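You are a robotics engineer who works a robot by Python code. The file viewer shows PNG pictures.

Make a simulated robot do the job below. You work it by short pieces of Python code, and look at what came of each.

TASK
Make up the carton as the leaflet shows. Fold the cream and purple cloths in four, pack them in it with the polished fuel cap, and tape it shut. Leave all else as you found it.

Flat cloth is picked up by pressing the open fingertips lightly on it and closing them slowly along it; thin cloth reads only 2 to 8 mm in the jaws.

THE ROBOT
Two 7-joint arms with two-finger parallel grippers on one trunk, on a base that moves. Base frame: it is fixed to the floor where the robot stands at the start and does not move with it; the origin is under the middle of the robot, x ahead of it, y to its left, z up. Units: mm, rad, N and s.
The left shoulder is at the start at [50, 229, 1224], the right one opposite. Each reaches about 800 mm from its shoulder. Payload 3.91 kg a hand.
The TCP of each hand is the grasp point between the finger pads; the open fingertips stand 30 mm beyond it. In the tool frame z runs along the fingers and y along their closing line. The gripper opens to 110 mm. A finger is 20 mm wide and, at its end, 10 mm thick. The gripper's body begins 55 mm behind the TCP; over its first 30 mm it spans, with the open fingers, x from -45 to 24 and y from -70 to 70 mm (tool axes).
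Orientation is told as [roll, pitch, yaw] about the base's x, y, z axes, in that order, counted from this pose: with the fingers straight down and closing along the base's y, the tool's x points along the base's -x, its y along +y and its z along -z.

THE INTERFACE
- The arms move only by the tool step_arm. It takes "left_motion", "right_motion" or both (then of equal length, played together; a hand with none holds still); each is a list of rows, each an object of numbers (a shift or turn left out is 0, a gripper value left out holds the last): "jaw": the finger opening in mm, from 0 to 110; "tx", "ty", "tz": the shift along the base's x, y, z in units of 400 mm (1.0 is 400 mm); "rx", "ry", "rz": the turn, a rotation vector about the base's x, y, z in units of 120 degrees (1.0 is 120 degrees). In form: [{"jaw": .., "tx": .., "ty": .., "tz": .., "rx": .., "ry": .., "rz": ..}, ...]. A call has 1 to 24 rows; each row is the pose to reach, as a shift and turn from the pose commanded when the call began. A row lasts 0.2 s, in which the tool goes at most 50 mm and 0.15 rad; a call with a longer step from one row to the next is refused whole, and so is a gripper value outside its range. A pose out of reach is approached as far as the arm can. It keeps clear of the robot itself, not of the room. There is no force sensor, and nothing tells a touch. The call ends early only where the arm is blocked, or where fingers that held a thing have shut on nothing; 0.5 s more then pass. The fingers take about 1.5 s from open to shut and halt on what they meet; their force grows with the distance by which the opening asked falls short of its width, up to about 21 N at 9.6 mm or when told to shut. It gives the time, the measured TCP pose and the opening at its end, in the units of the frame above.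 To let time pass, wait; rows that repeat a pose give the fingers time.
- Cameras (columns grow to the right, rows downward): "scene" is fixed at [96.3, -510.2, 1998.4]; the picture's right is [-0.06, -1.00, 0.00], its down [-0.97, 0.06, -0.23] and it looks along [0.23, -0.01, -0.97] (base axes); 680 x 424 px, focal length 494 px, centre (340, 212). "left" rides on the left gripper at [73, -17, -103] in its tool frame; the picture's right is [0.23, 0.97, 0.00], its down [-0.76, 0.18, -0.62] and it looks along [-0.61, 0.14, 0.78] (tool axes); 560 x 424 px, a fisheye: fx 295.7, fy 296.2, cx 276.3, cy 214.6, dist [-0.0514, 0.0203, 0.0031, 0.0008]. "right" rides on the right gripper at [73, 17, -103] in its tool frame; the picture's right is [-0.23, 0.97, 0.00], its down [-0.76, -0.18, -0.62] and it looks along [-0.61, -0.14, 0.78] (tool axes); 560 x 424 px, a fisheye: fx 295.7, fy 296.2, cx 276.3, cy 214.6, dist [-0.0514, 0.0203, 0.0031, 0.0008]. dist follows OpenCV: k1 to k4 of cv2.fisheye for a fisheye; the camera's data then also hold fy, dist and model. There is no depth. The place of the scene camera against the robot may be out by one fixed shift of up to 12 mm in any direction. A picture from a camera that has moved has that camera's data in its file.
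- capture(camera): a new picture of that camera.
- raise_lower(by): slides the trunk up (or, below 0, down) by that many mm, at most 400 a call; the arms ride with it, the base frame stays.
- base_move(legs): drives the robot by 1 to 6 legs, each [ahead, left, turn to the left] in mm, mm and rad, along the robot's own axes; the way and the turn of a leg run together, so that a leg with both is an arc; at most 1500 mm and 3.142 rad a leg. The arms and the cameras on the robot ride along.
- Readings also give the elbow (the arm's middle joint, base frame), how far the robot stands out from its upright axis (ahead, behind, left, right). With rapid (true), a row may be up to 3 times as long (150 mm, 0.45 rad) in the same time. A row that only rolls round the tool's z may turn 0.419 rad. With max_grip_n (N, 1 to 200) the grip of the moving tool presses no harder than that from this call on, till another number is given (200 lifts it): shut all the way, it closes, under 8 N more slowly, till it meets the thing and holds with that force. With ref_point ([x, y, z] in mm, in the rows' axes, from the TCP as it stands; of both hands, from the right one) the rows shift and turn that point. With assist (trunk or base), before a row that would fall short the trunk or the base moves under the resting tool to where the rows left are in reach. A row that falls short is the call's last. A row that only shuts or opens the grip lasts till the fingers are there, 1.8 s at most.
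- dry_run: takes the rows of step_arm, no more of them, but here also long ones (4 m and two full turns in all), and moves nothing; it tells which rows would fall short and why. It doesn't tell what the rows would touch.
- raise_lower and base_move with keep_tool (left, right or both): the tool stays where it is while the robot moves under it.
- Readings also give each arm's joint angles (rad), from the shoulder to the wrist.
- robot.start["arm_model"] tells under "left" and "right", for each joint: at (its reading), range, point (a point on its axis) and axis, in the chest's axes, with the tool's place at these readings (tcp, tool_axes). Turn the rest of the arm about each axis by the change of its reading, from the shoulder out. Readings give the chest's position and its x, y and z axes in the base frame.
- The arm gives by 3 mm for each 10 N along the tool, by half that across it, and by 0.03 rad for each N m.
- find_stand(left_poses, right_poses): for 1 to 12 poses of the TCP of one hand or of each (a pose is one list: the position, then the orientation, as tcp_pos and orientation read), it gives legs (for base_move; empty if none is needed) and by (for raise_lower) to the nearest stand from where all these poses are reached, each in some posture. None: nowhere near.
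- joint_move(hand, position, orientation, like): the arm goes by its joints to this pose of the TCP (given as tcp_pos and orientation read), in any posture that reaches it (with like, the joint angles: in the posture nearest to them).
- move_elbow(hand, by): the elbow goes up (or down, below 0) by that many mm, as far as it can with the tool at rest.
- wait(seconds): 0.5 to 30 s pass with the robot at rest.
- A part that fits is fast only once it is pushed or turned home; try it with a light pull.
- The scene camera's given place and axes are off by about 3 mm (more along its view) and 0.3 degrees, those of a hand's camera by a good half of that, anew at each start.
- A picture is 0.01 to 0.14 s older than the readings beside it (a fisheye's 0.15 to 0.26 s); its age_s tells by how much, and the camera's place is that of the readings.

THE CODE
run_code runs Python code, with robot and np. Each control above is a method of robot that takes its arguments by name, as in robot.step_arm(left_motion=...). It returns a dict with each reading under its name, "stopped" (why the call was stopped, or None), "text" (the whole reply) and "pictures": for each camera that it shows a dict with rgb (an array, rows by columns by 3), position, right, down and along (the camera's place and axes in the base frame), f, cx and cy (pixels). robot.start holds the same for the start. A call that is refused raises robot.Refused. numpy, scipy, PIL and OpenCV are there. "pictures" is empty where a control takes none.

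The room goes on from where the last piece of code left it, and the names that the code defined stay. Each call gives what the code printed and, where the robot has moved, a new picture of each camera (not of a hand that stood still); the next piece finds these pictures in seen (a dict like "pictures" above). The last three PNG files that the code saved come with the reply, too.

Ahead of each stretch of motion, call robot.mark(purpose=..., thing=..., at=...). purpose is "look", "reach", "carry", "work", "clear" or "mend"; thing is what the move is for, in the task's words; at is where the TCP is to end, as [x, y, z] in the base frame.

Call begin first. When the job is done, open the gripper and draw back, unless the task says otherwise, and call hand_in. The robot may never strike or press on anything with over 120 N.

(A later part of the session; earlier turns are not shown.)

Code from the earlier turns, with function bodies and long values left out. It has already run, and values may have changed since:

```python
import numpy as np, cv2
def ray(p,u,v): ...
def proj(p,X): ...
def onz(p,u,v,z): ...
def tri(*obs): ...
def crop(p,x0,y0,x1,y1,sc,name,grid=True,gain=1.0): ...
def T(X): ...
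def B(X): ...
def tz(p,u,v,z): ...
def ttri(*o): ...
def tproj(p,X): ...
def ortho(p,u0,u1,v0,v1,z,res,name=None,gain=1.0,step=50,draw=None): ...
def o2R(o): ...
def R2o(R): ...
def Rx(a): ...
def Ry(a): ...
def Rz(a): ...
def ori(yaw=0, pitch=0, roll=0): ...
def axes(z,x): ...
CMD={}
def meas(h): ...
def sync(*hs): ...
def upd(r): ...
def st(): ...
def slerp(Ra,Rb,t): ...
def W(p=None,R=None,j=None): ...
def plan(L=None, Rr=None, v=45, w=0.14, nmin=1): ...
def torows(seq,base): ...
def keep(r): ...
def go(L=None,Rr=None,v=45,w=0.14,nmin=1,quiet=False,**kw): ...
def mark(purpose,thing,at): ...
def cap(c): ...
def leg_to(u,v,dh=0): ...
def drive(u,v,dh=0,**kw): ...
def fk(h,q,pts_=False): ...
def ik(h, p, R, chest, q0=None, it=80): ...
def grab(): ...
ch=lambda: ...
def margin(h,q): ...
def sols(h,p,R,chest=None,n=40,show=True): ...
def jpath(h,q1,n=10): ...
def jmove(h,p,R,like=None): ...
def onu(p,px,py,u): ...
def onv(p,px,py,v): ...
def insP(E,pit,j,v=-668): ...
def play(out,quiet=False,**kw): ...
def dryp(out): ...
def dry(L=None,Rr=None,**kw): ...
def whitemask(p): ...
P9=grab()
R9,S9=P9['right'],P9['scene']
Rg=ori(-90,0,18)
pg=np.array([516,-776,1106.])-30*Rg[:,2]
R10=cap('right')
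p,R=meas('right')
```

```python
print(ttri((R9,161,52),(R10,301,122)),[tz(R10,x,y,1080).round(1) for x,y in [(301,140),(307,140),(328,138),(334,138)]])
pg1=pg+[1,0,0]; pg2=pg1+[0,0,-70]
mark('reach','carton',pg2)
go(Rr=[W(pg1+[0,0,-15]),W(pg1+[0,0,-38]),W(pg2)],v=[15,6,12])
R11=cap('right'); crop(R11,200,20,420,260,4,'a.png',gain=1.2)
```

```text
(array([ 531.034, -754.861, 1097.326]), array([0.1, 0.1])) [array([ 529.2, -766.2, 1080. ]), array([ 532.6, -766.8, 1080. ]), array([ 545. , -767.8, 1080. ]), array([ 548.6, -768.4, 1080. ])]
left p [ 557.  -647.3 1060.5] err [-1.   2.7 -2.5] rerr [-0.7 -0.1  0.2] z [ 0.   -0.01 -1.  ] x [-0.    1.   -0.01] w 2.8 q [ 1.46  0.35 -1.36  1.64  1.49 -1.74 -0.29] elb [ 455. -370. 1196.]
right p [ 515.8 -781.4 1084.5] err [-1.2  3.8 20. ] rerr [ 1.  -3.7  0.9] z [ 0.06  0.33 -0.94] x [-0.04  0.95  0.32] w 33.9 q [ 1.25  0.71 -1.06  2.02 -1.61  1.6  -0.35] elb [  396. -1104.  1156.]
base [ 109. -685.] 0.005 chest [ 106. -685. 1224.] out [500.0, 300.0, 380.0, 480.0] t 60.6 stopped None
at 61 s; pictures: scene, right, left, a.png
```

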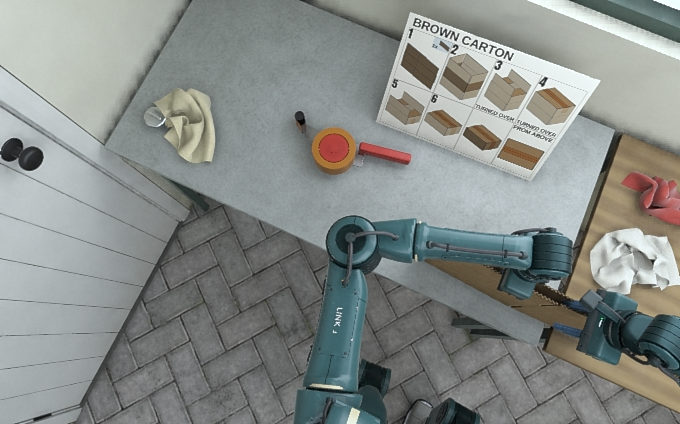

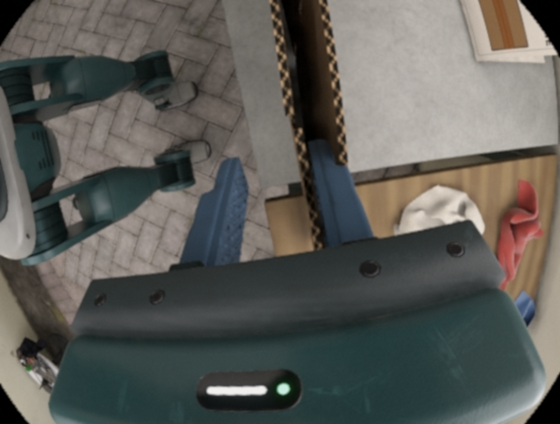

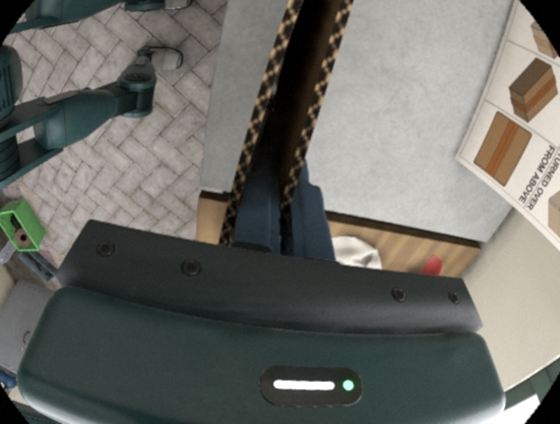

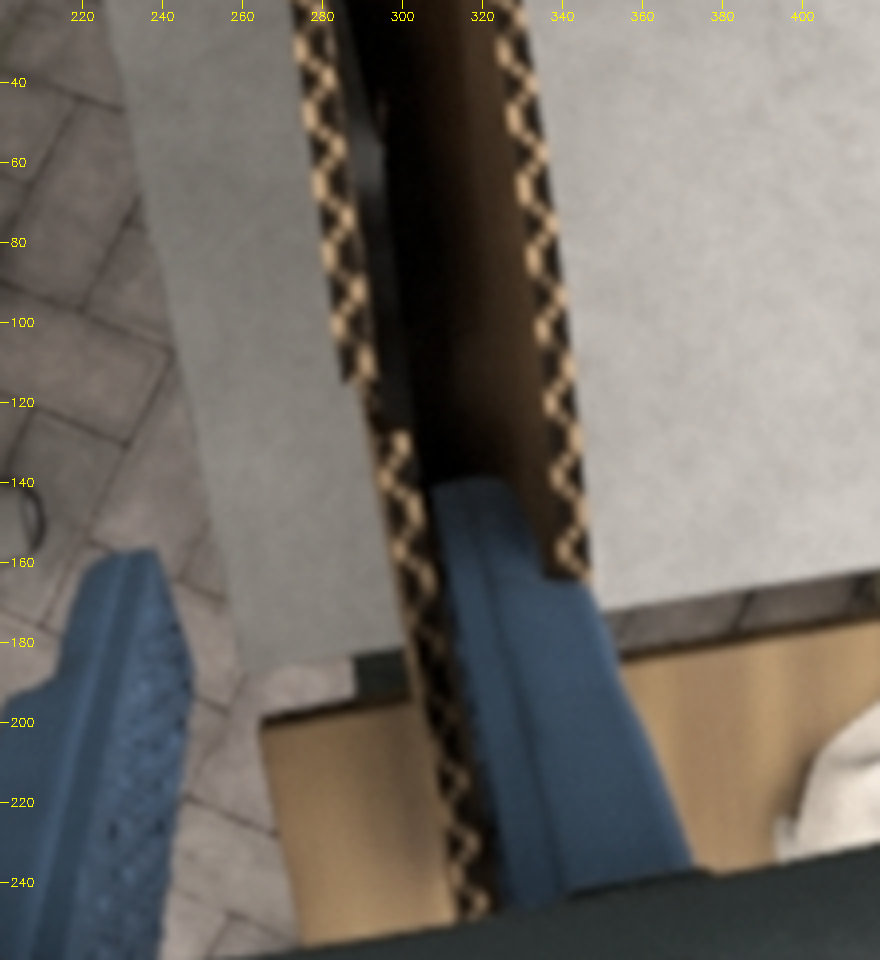

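```python
mark('mend','carton',pg2+[-5,0,3])
go(Rr=[W(pg2+[0,0,24]),W(pg2+[-6,0,24]),W(pg2+[-6,0,15])],nmin=[2,2,2])
R11=cap('right'); crop(R11,200,20,420,260,4,'a.png',gain=1.2)
```

```text
left p [ 557.4 -648.7 1062. ] err [-0.6  1.3 -1. ] rerr [-0.5  0.1 -0.1] z [-0.   -0.01 -1.  ] x [ 0.    1.   -0.01] w 2.8 q [ 1.47  0.34 -1.36  1.64  1.49 -1.75 -0.3 ] elb [ 454. -371. 1197.]
right p [ 510.1 -782.5 1087.9] err [-0.9  2.8  8.4] rerr [ 0.9 -2.   0.8] z [ 0.03  0.32 -0.95] x [-0.02  0.95  0.32] w 33.9 q [ 1.26  0.71 -1.05  2.03 -1.58  1.62 -0.33] elb [  397. -1103.  1158.]
base [ 109. -685.] 0.005 chest [ 107. -686. 1224.] out [500.0, 300.0, 380.0, 480.0] t 62.2 stopped None
at 62 s; pictures: scene, right, a.png
```

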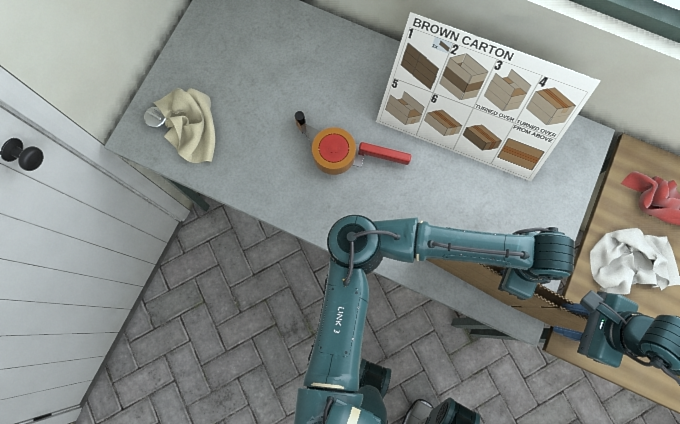

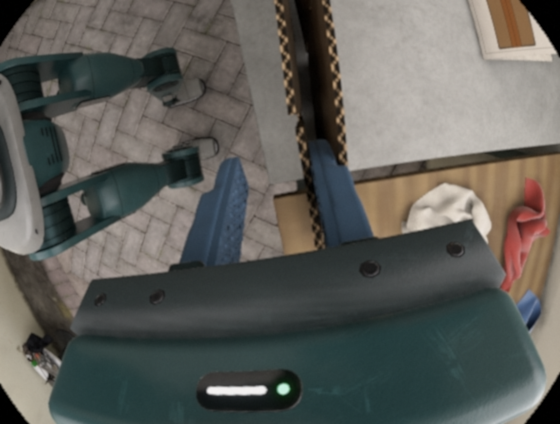

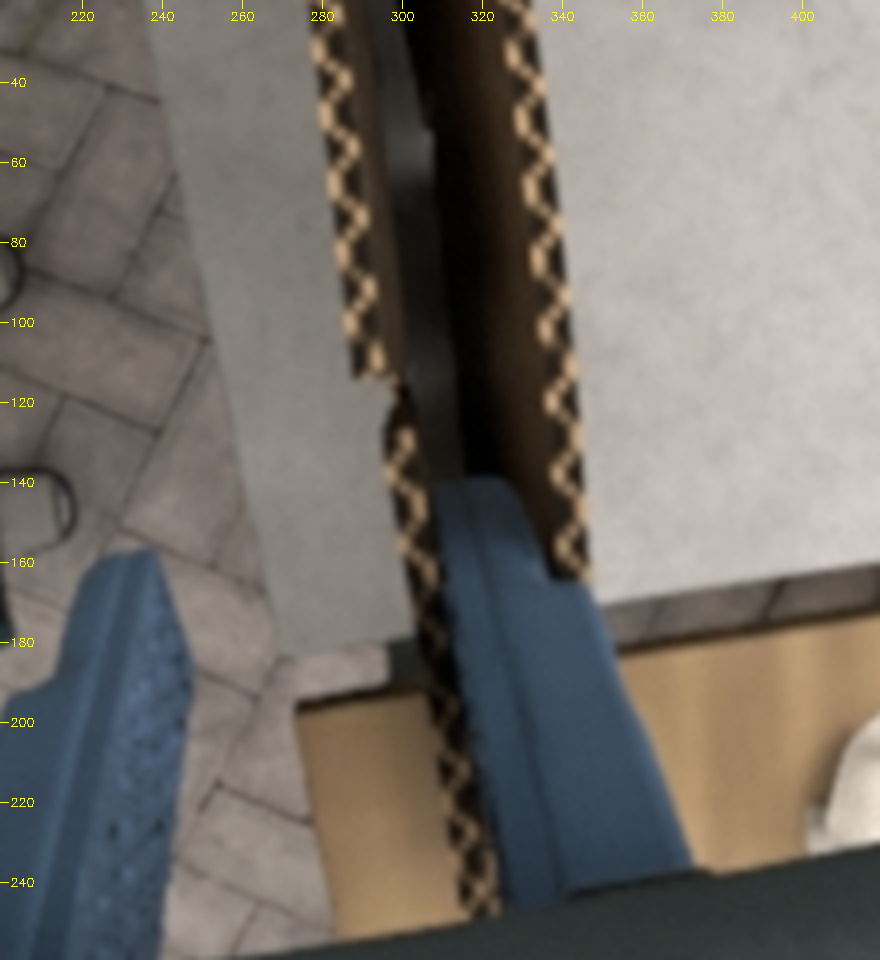

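```python
pg3=np.array([531.,-785,1094]); mark('reach','carton',pg3)
go(Rr=[W([513,-785.3,1094]),W(pg3,None,0),W()],nmin=[2,3,1])
R11=cap('right'); crop(R11,200,20,420,260,4,'a.png',gain=1.2)
```

```text
left p [ 558.3 -649.7 1062.8] err [ 0.3  0.3 -0.2] rerr [-0.3  0.2  0.2] z [-0.   -0.01 -1.  ] x [-0.  1. -0.] w 2.8 q [ 1.47  0.34 -1.35  1.64  1.49 -1.76 -0.29] elb [ 454. -372. 1198.]
right p [ 529.5 -784.2 1092.7] err [-1.5  0.8 -1.3] rerr [ 0.7 -0.4  0.5] z [ 0.    0.32 -0.95] x [-0.01  0.95  0.32] w 2.8 q [ 1.28  0.68 -1.05  1.93 -1.55  1.65 -0.37] elb [  404. -1095.  1161.]
base [ 109. -685.] 0.005 chest [ 108. -687. 1224.] out [500.0, 300.0, 370.0, 480.0] t 63.5 stopped None
at 64 s; pictures: scene, right, a.png
```

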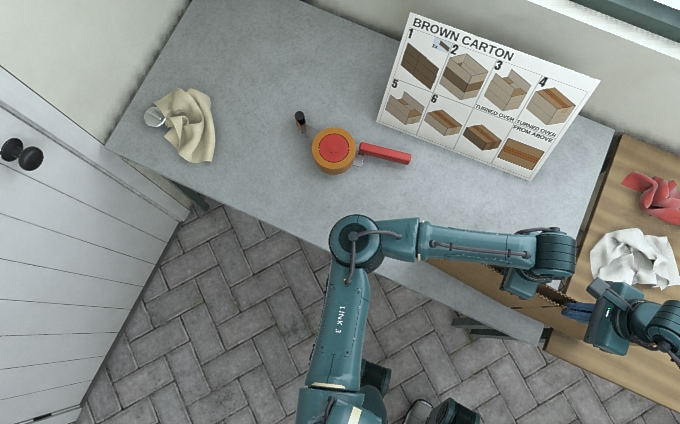

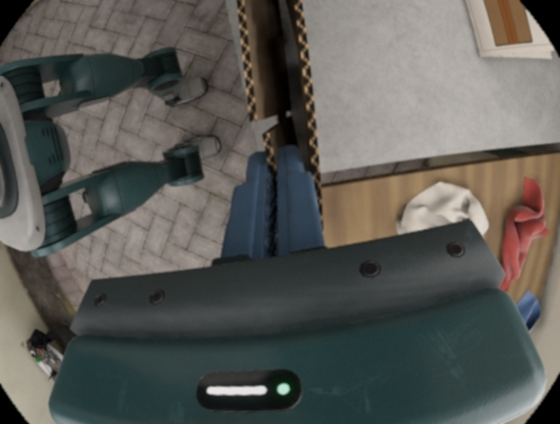

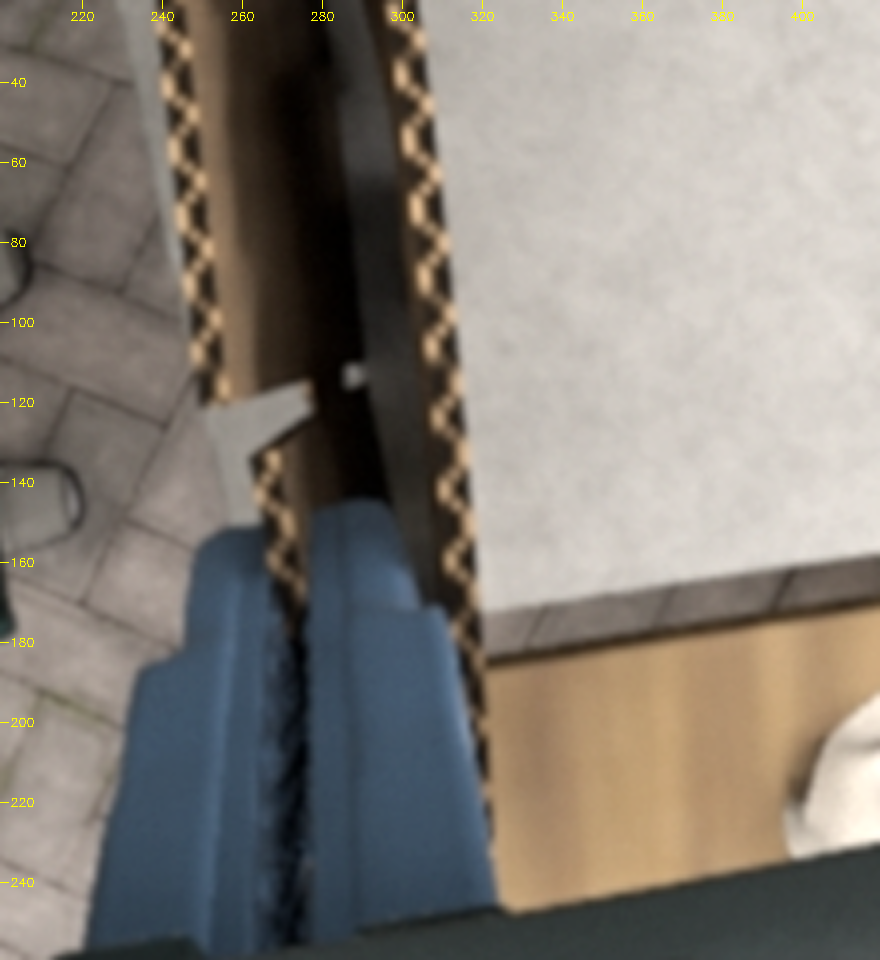

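```python
RL0=ori(-90,0); RR0=ori(-90,0,18)
def openP(phi,psi,A,dz):
    e=np.array([np.sin(np.radians(phi)),-np.cos(np.radians(phi)),0]); f=np.array([np.sin(np.radians(psi)),-np.cos(np.radians(psi)),0])
    A=np.array([A[0],A[1],0.]); D=A+262*f+[-8.7,-2.6,0]
    return W(A+160*e+[0,0,1063+dz],Rz(phi)@RL0), W(D+31*e+[0,0,1094+dz],Rz(phi)@RR0)
print(openP(0,-4,(558,-490),0))
st1=[openP(0,-4,(558,-490),5)]+[openP(ph,-4+4*min(1,ph/45),(558-8*ph/90,-490+20*ph/90),5) for ph in np.arange(7.5,101,7.5)]
dry(L=[a for a,b in st1],Rr=[b for a,b in st1])
mark('work','carton',st1[6][0][0])
go(L=[a for a,b in st1[:7]],Rr=[b for a,b in st1[:7]],w=0.07)
```

```text
((array([ 558., -650., 1063.]), array([[-0.,  1.,  0.],
       [ 1.,  0.,  0.],
       [ 0.,  0., -1.]]), None), (array([ 531.024, -784.962, 1094.   ]), array([[-0.   ,  1.   ,  0.   ],
       [ 0.951,  0.   ,  0.309],
       [ 0.309,  0.   , -0.951]]), None))
every row is in reach
left p [ 667.8 -591.9 1067.9] err [ 0.7  1.2 -0.1] rerr [-0.  -0.3 -0.4] z [ 0. -0. -1.] x [-0.7   0.71 -0.  ] w 2.8 q [ 1.52  0.31 -1.36  1.19  1.44 -1.73  0.07] elb [ 458. -381. 1212.]
right p [ 566.6 -766.3 1097.9] err [-0.6  0.3 -1.1] rerr [0.6 0.2 0.1] z [-0.22  0.23 -0.95] x [-0.67  0.67  0.32] w 2.8 q [ 1.43  0.48 -1.19  1.54 -1.39  1.78 -1.26] elb [  439. -1043.  1191.]
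base [ 109. -685.] 0.005 chest [ 108. -687. 1224.] out [610.0, 300.0, 370.0, 430.0] t 66.6 stopped None
at 67 s; pictures: scene, right, left
```

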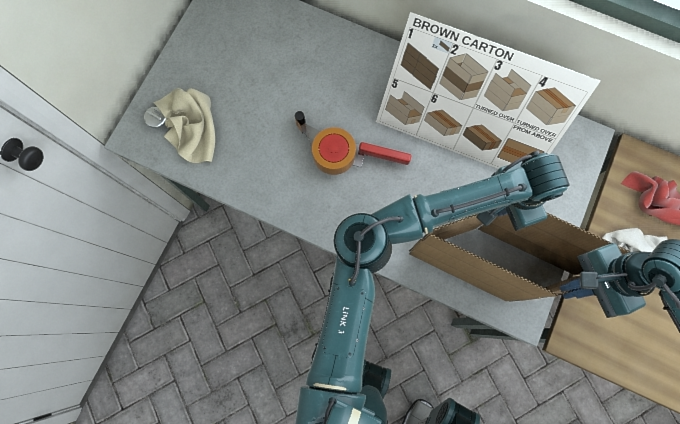

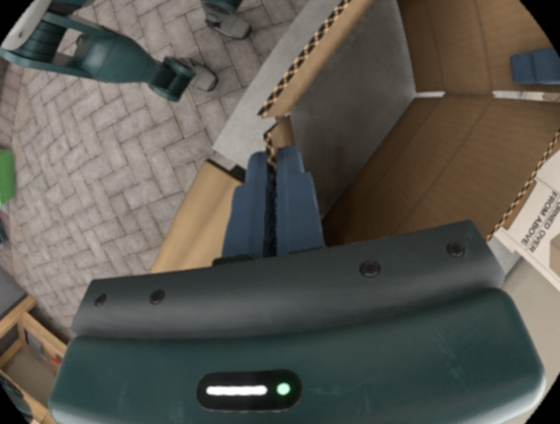

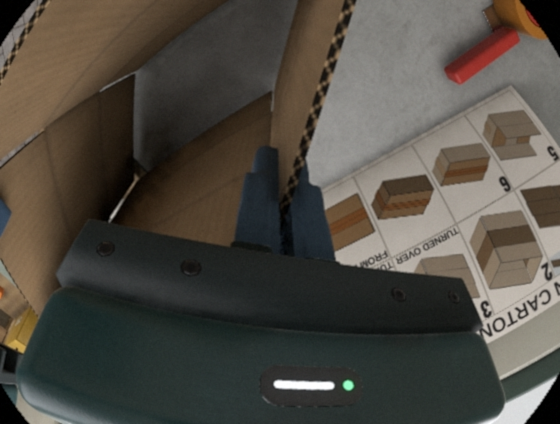

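```python
st2=[openP(ph,0,(558-8*min(ph,90)/90,-490+20*min(ph,90)/90),5) for ph in list(np.arange(52.5,106,7.5))+[97.5,90]]
mark('work','carton',st2[-1][0][0])
go(L=[a for a,b in st2],Rr=[b for a,b in st2],w=0.07)
```

```text
left p [ 709.9 -469.3 1068.3] err [-0.1  0.7  0.3] rerr [ 0.5 -0.3 -0.3] z [ 0.01  0.01 -1.  ] x [-1.    0.01 -0.  ] w 2.8 q [ 1.5   0.45 -1.3   1.01  1.38 -1.74  0.52] elb [ 444. -338. 1210.]
right p [ 570.5 -734.  1097.3] err [-1.8  0.6 -1.7] rerr [0.2 0.6 0. ] z [-0.32  0.   -0.95] x [-0.95 -0.    0.32] w 2.8 q [ 1.71  0.28 -1.61  1.31 -1.16  1.76 -2.08] elb [ 460. -981. 1265.]
base [ 109. -685.] 0.005 chest [ 108. -687. 1224.] out [650.0, 300.0, 420.0, 360.0] t 71.1 stopped None
at 71 s; pictures: scene, right, left
```

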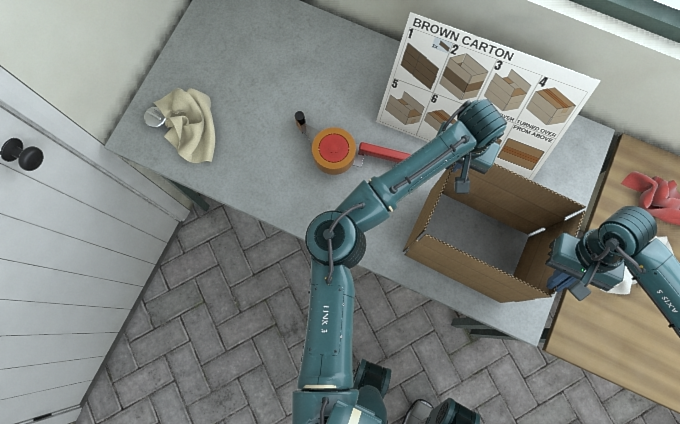

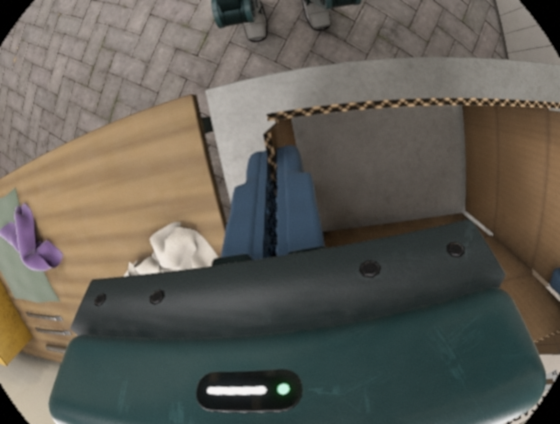

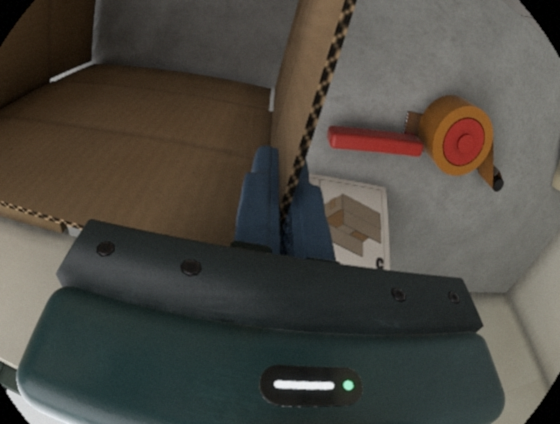

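```python
P12=grab(); crop(P12['left'],385,80,525,210,9,'a.png',gain=1.9); crop(P12['scene'],390,140,620,330,5,'b.png',gain=1.3)
```

```text
at 71 s; pictures: a.png, b.png
```

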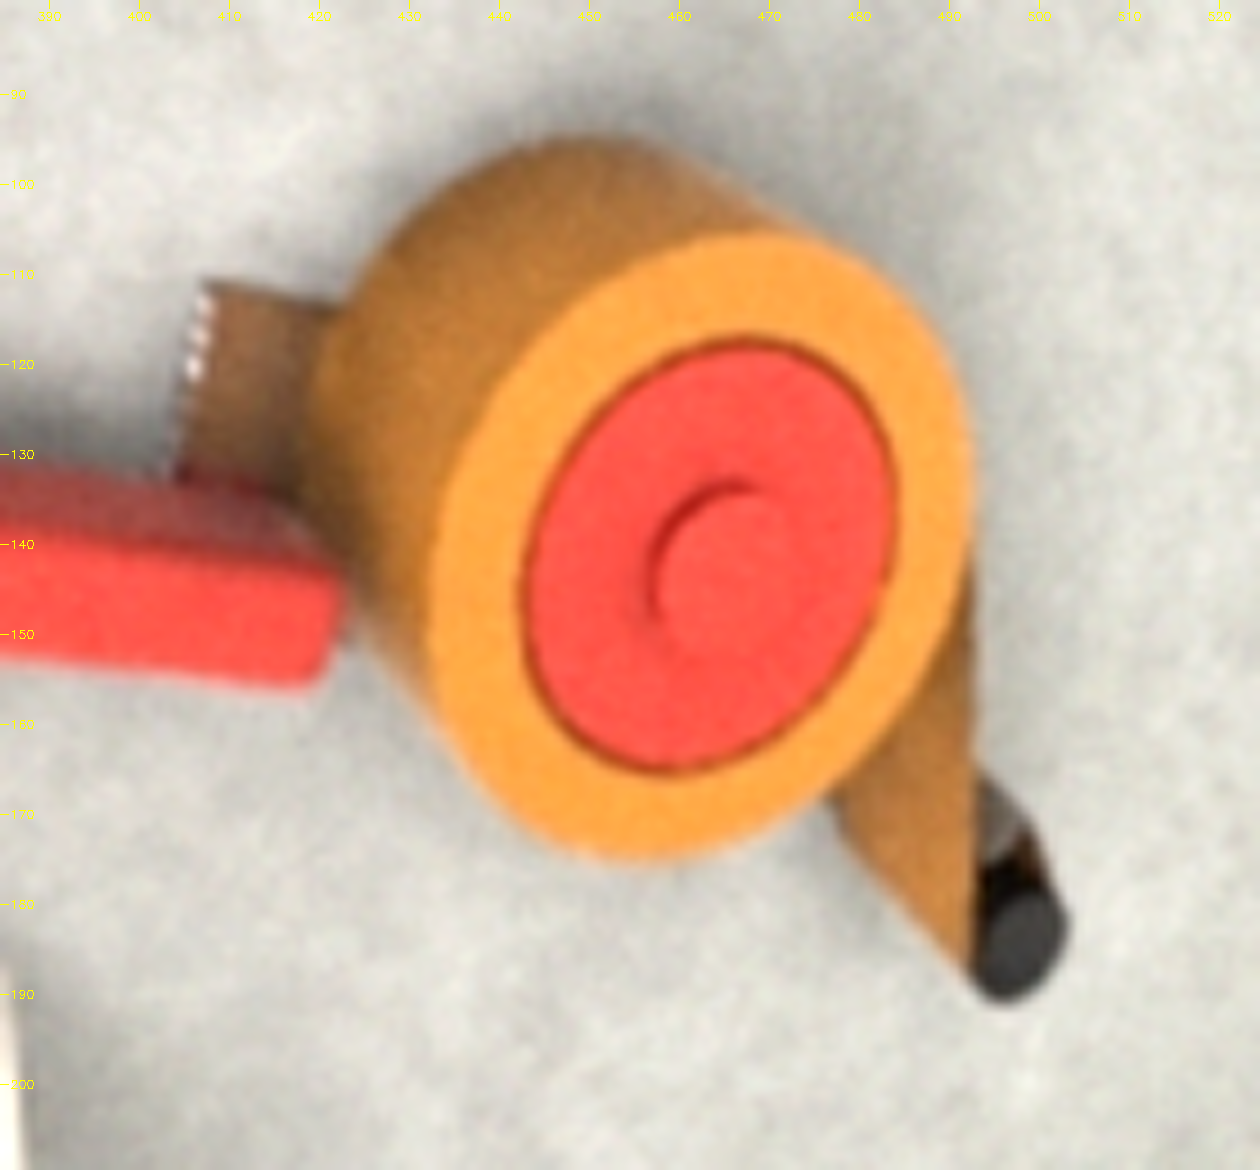

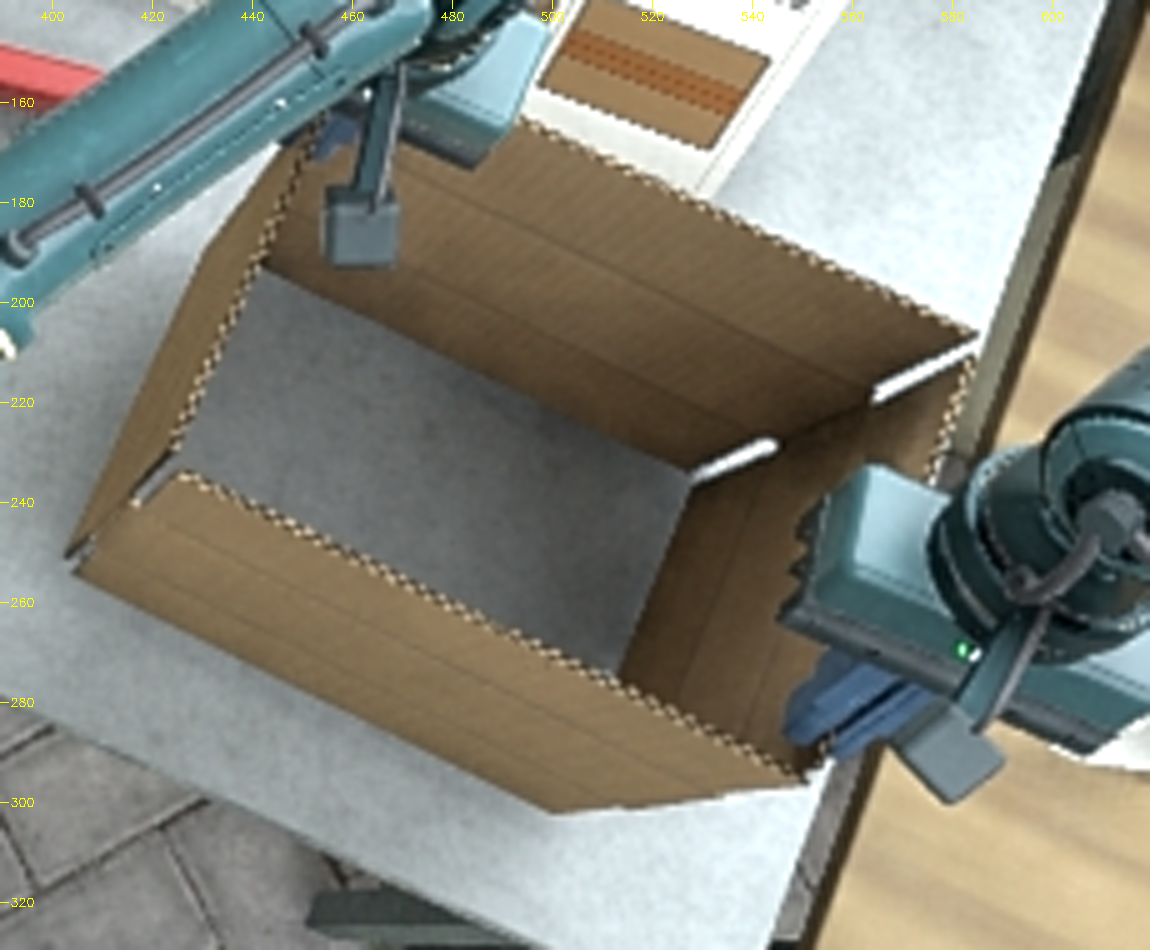

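```python
a,b=openP(90,0,(550,-470),-1)
mark('clear','carton',a[0])
go(L=[a,W(None,None,26)],Rr=[b,W(None,None,26)],nmin=[2,2])
```

```text
left p [ 710.2 -470.4 1061.8] err [ 0.2 -0.4 -0.2] rerr [-0.2 -0.2  0.1] z [ 0. -0. -1.] x [-1. -0. -0.] w 26.0 q [ 1.52  0.46 -1.34  1.01  1.42 -1.71  0.53] elb [ 443. -336. 1212.]
right p [ 571.5 -733.2 1091.8] err [-0.8  1.4 -1.2] rerr [0.3 0.5 0.9] z [-0.32  0.   -0.95] x [-0.95 -0.02  0.32] w 26.3 q [ 1.7   0.27 -1.61  1.3  -1.17  1.76 -2.1 ] elb [ 460. -979. 1262.]
base [ 109. -685.] 0.005 chest [ 108. -687. 1223.] out [650.0, 300.0, 420.0, 360.0] t 72.3 stopped None
at 72 s; pictures: scene, right, left
```

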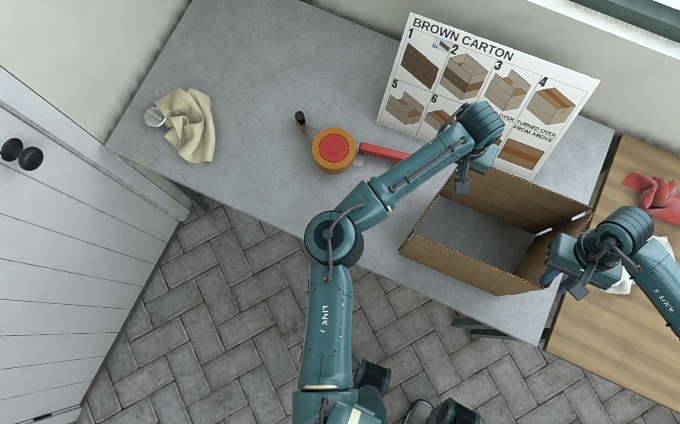

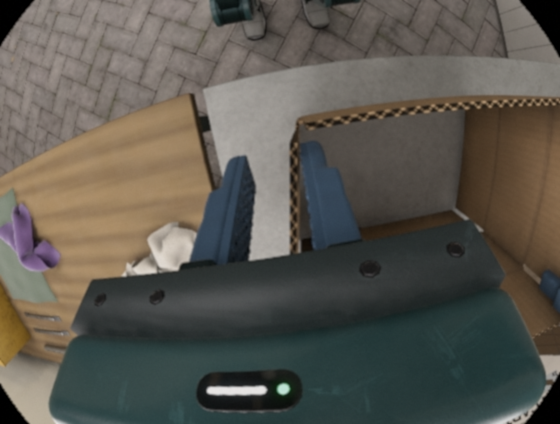

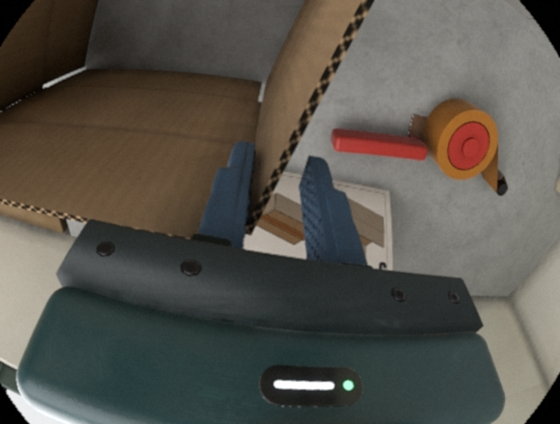

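```python
go(L=[W(None,None,70)],Rr=[W(None,None,50)],quiet=True)
sc=cap('scene'); crop(sc,380,140,620,330,5,'b.png',gain=1.3)
```

```text
at 73 s; pictures: scene, right, left, b.png
```

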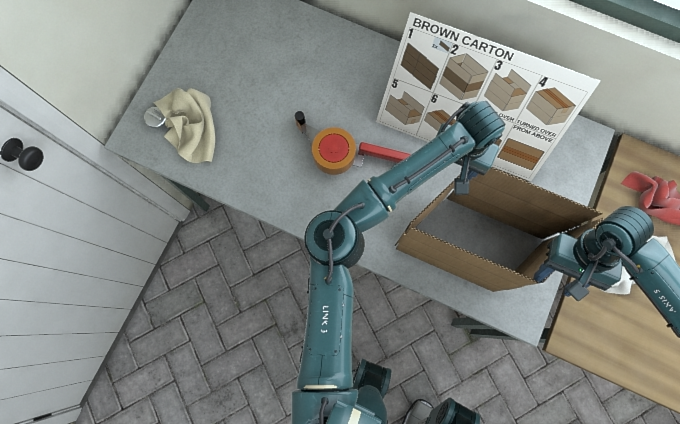

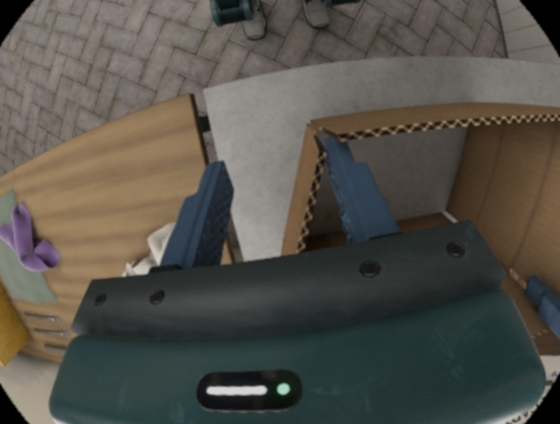

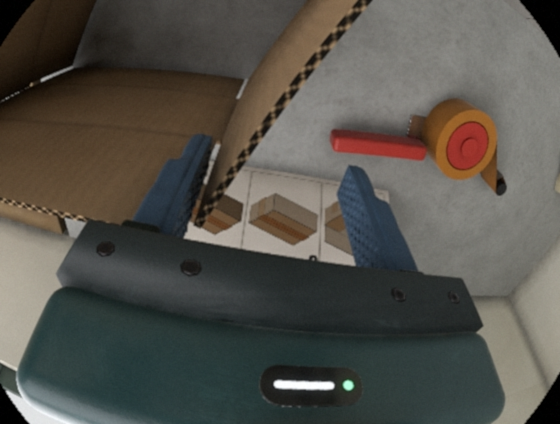

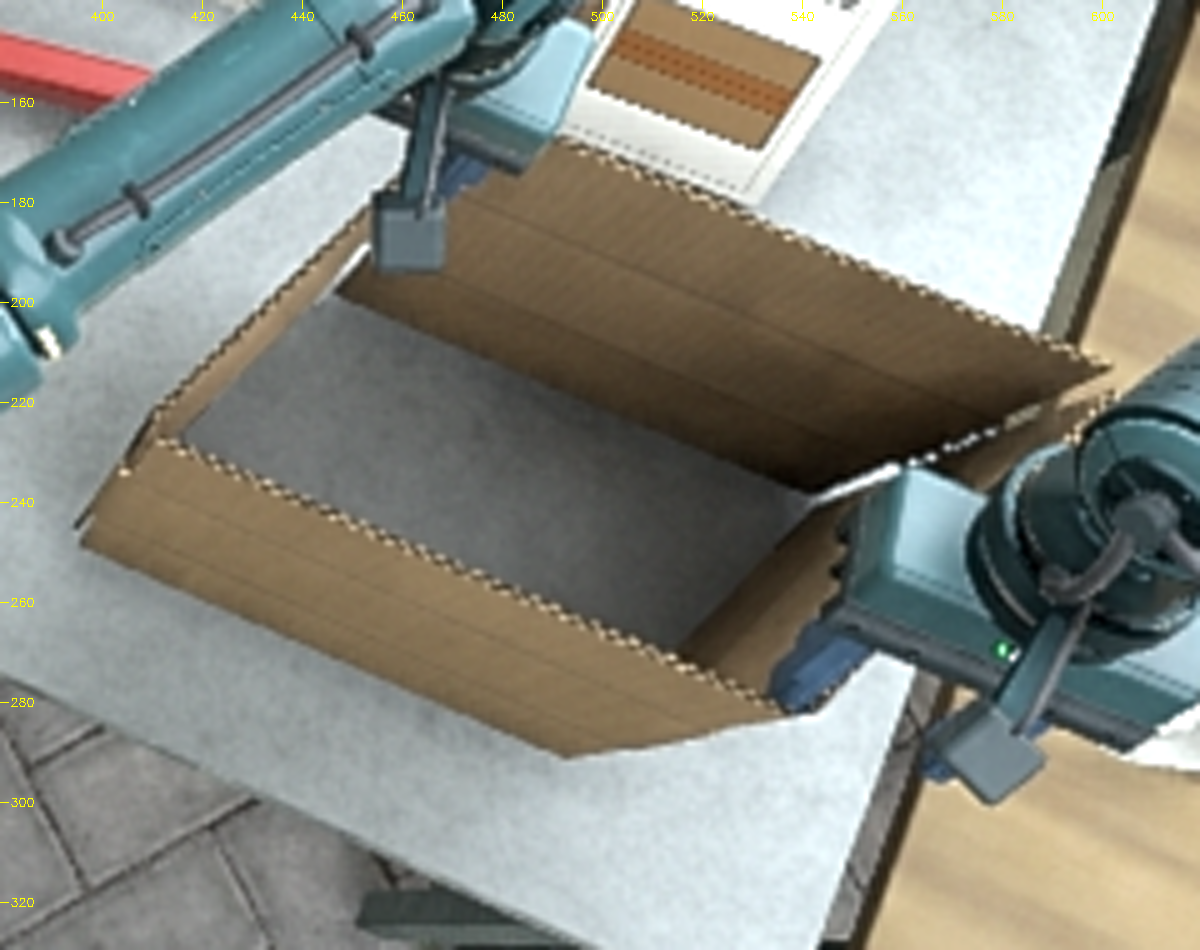

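```python
P13=grab(); S13=P13['scene']
cs={k:tz(S13,*q,795) for k,q in dict(A=(394.5,246),D=(492.5,290.5),B=(445.5,197),C=(541,238.5)).items()}
print(cs, np.degrees(np.arccos((cs['B']-cs['A'])@(cs['D']-cs['A'])/np.linalg.norm(cs['B']-cs['A'])/np.linalg.norm(cs['D']-cs['A']))))
pr,Rr0=CMD['right']; pl,Rl=CMD['left']
mark('reach','carton',pl)
go(L=[W(pl+[2,0,0],None,50),W(None,None,20),W(None,None,0),W()],Rr=[W(pr+[14,0,-18],None,46),W(None,None,20),W(None,None,0),W()],nmin=[3,3,2,1])
```

```text
{'A': array([ 560.792, -442.35 ,  795.   ]), 'D': array([ 560.955, -700.163,  795.   ]), 'B': array([ 729.535, -509.137,  795.   ]), 'C': array([ 730.708, -763.313,  795.   ])} 68.37049296367077
left p [ 712.2 -469.7 1061.9] err [ 0.2  0.3 -0.1] rerr [ 0.2 -0.1 -0.2] z [ 0.  0. -1.] x [-1.  0. -0.] w 2.8 q [ 1.52  0.45 -1.35  0.99  1.42 -1.71  0.52] elb [ 444. -339. 1213.]
right p [ 585.3 -734.  1073.4] err [-1.   0.6 -1.6] rerr [-0.   0.5  0.1] z [-0.32 -0.   -0.95] x [-0.95 -0.    0.32] w 3.4 q [ 1.68  0.25 -1.65  1.23 -1.18  1.74 -2.14] elb [ 463. -972. 1255.]
base [ 109. -685.] 0.005 chest [ 108. -687. 1224.] out [650.0, 300.0, 410.0, 350.0] t 76.8 stopped None
at 77 s; pictures: scene, right, left
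```

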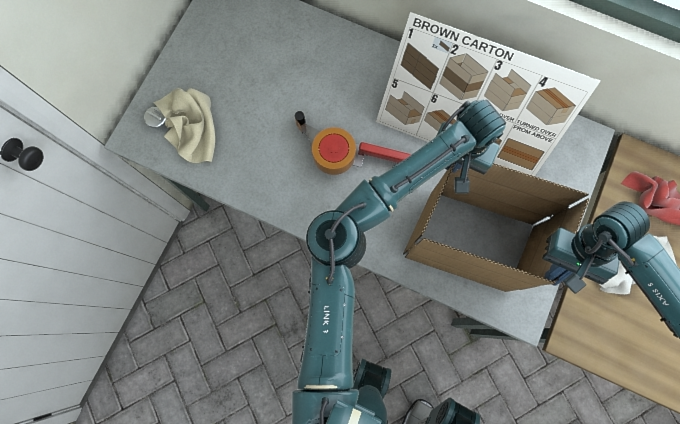

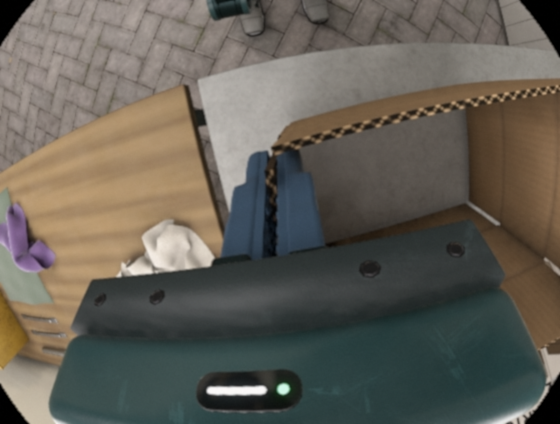

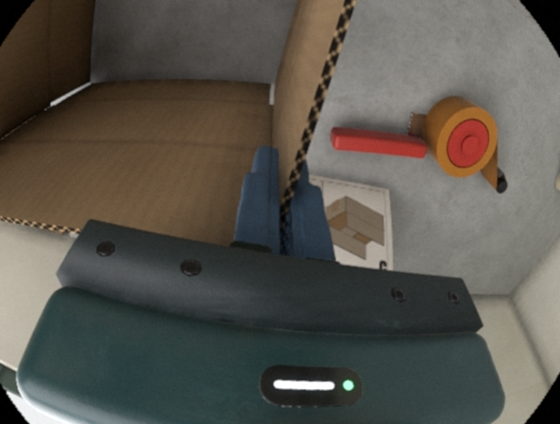

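```python
P14=grab(); crop(P14['scene'],380,140,620,330,5,'b.png',gain=1.3); crop(P14['right'],200,80,400,260,5,'a.png',gain=1.3)
```

```text
at 77 s; pictures: b.png, a.png
```

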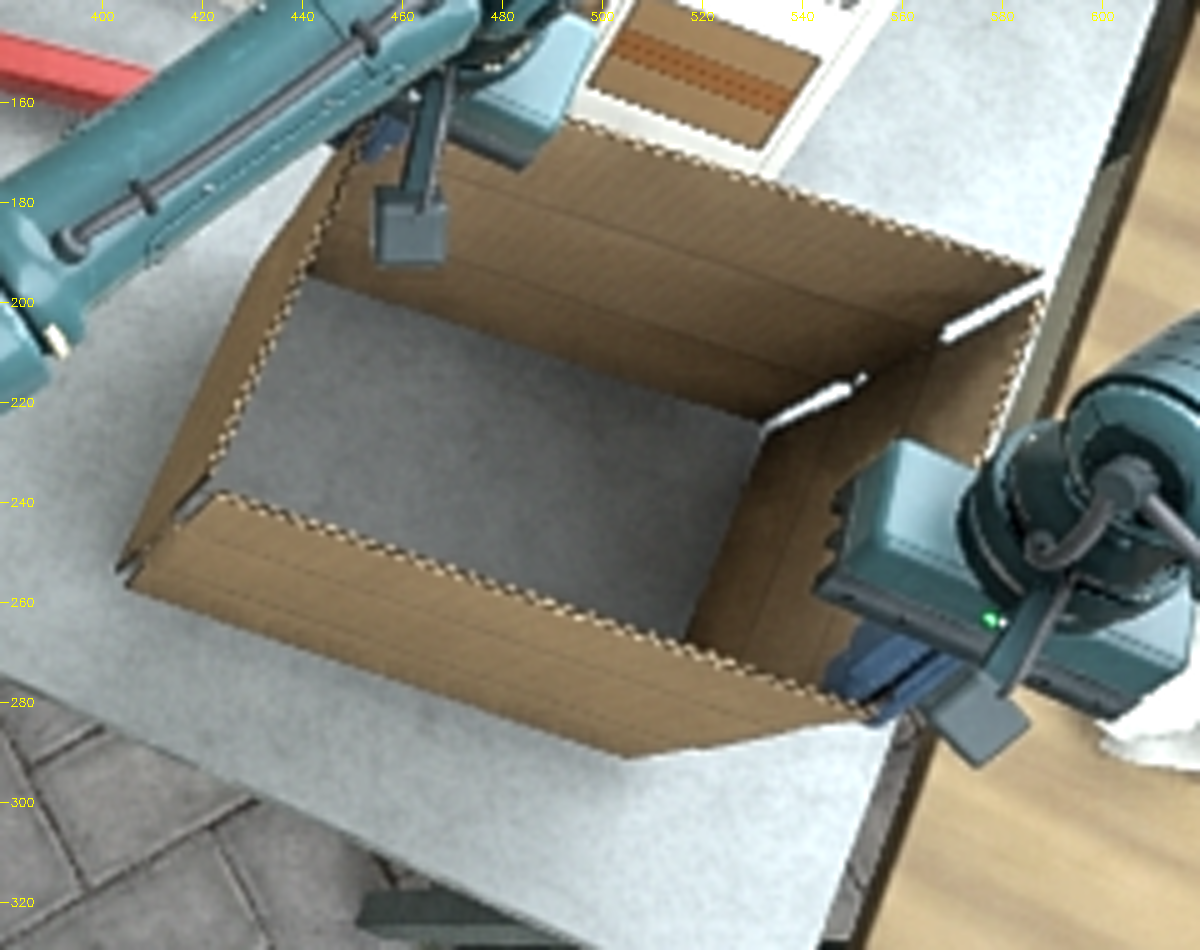

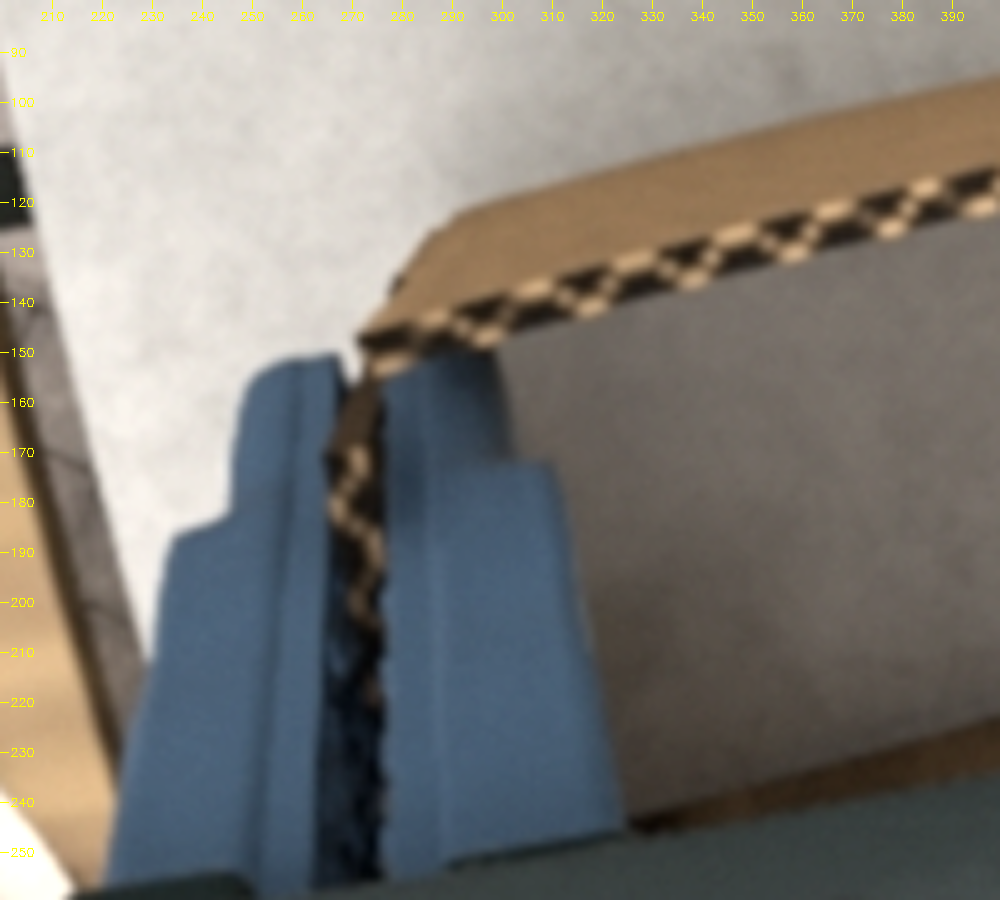

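```python
S14=P14['scene']
cs={k:tz(S14,*q,795) for k,q in dict(A=(403,256),D=(506,291)).items()}; d=cs['D']-cs['A']; psi0=np.degrees(np.arctan2(d[0],-d[1])); print(cs,psi0)
pl,pr=CMD['left'][0].copy(),CMD['right'][0].copy()
aa,cc=166,21
def ef(x): return np.array([np.sin(np.radians(x)),-np.cos(np.radians(x)),0])
A0=pl-aa*ef(90); off=pr-cc*ef(90)-A0-262*ef(psi0); print(A0,off)
def openP(phi,psi,A,dz):
    A=np.array([A[0],A[1],A0[2]+dz])
    return W(A+aa*ef(phi),Rz(phi)@RL0), W(A+262*ef(psi)+off+cc*ef(phi),Rz(phi)@RR0)
def at(t): return openP(90+33*t,psi0+(-15-psi0)*t,(A0[0]+(578-A0[0])*t,A0[1]+(-515-A0[1])*min(1,1.6*t)),6)
fw=[at(t) for t in np.linspace(0,1,9)]
bk=[openP(123-33*t,-15+15*t,(578-38*t,-515+15*max(0,2*t-1)),6) for t in np.linspace(0,1,8)[1:]]
dry(L=[a for a,b in fw+bk],Rr=[b for a,b in fw+bk])
mark('work','carton',fw[-1][0][0])
go(L=[a for a,b in fw],Rr=[b for a,b in fw],w=0.08)
```

```text
{'A': array([ 546.846, -471.139,  795.   ]), 'D': array([ 573.574, -730.134,  795.   ])} 5.891941288450965
[ 546. -470. 1062.] [-7.595 -3.984 13.   ]
every row is in reach
left p [ 716.9 -424.  1067.8] err [-0.3  0.6 -0.2] rerr [ 0.   0.2 -0.7] z [-0.  0. -1.] x [-0.85 -0.53  0.  ] w 3.1 q [ 1.51  0.5  -1.3   0.94  1.38 -1.74  0.97] elb [ 438. -325. 1212.]
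right p [ 519.2 -759.8 1079.3] err [-1.   0.8 -1.7] rerr [-0.2  0.6 -0. ] z [-0.27 -0.17 -0.95] x [-0.79 -0.52  0.32] w 3.9 q [ 1.7   0.36 -1.62  1.6  -1.25  1.81 -2.45] elb [  454. -1004.  1261.]
base [ 109. -685.] 0.005 chest [ 108. -687. 1224.] out [660.0, 300.0, 430.0, 380.0] t 79.1 stopped None
at 79 s; pictures: scene, right, left
```

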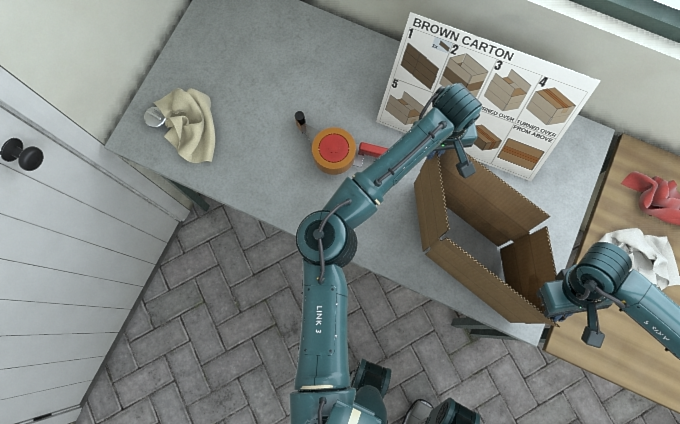

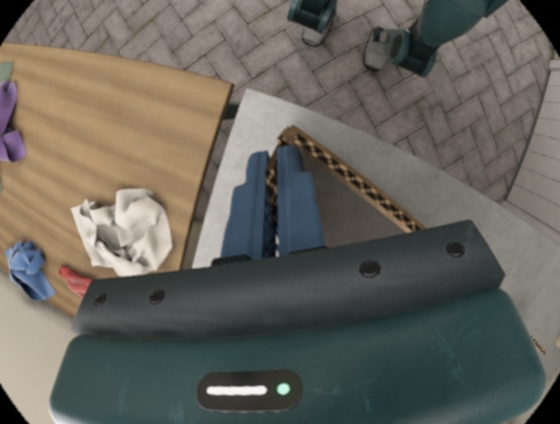

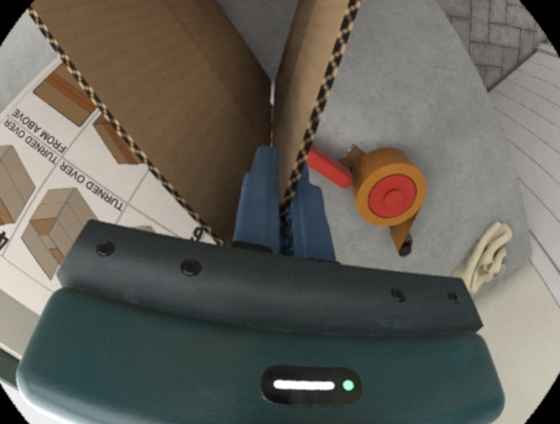

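```python
P15=grab()
r=robot.wait(seconds=2); upd(r)
dn=openP(90,0,(540,-500),0)
mark('work','carton',dn[0][0])
go(L=[a for a,b in bk]+[dn[0]],Rr=[b for a,b in bk]+[dn[1]],w=0.08)
mark('clear','carton',dn[0][0])
go(L=[W(None,None,40)],Rr=[W(None,None,36)],quiet=True)
sc=cap('scene'); crop(sc,380,140,620,330,5,'b.png',gain=1.3)
```

```text
left p [ 706.  -499.8 1061.8] err [ 0.   0.2 -0.2] rerr [ 0.3 -0.  -0.1] z [ 0.  0. -1.] x [-1.  0.  0.] w 2.8 q [ 1.51  0.41 -1.34  1.02  1.41 -1.72  0.59] elb [ 448. -351. 1211.]
right p [ 552.2 -765.2 1073.6] err [-1.2  0.8 -1.4] rerr [0.1 0.5 0. ] z [-0.32  0.   -0.95] x [-0.95 -0.    0.32] w 3.1 q [ 1.68  0.4  -1.64  1.47 -1.18  1.71 -2.06] elb [  450. -1018.  1256.]
base [ 109. -685.] 0.005 chest [ 108. -687. 1225.] out [640.0, 300.0, 400.0, 390.0] t 84.5 stopped None
at 85 s; pictures: scene, right, left, b.png
```

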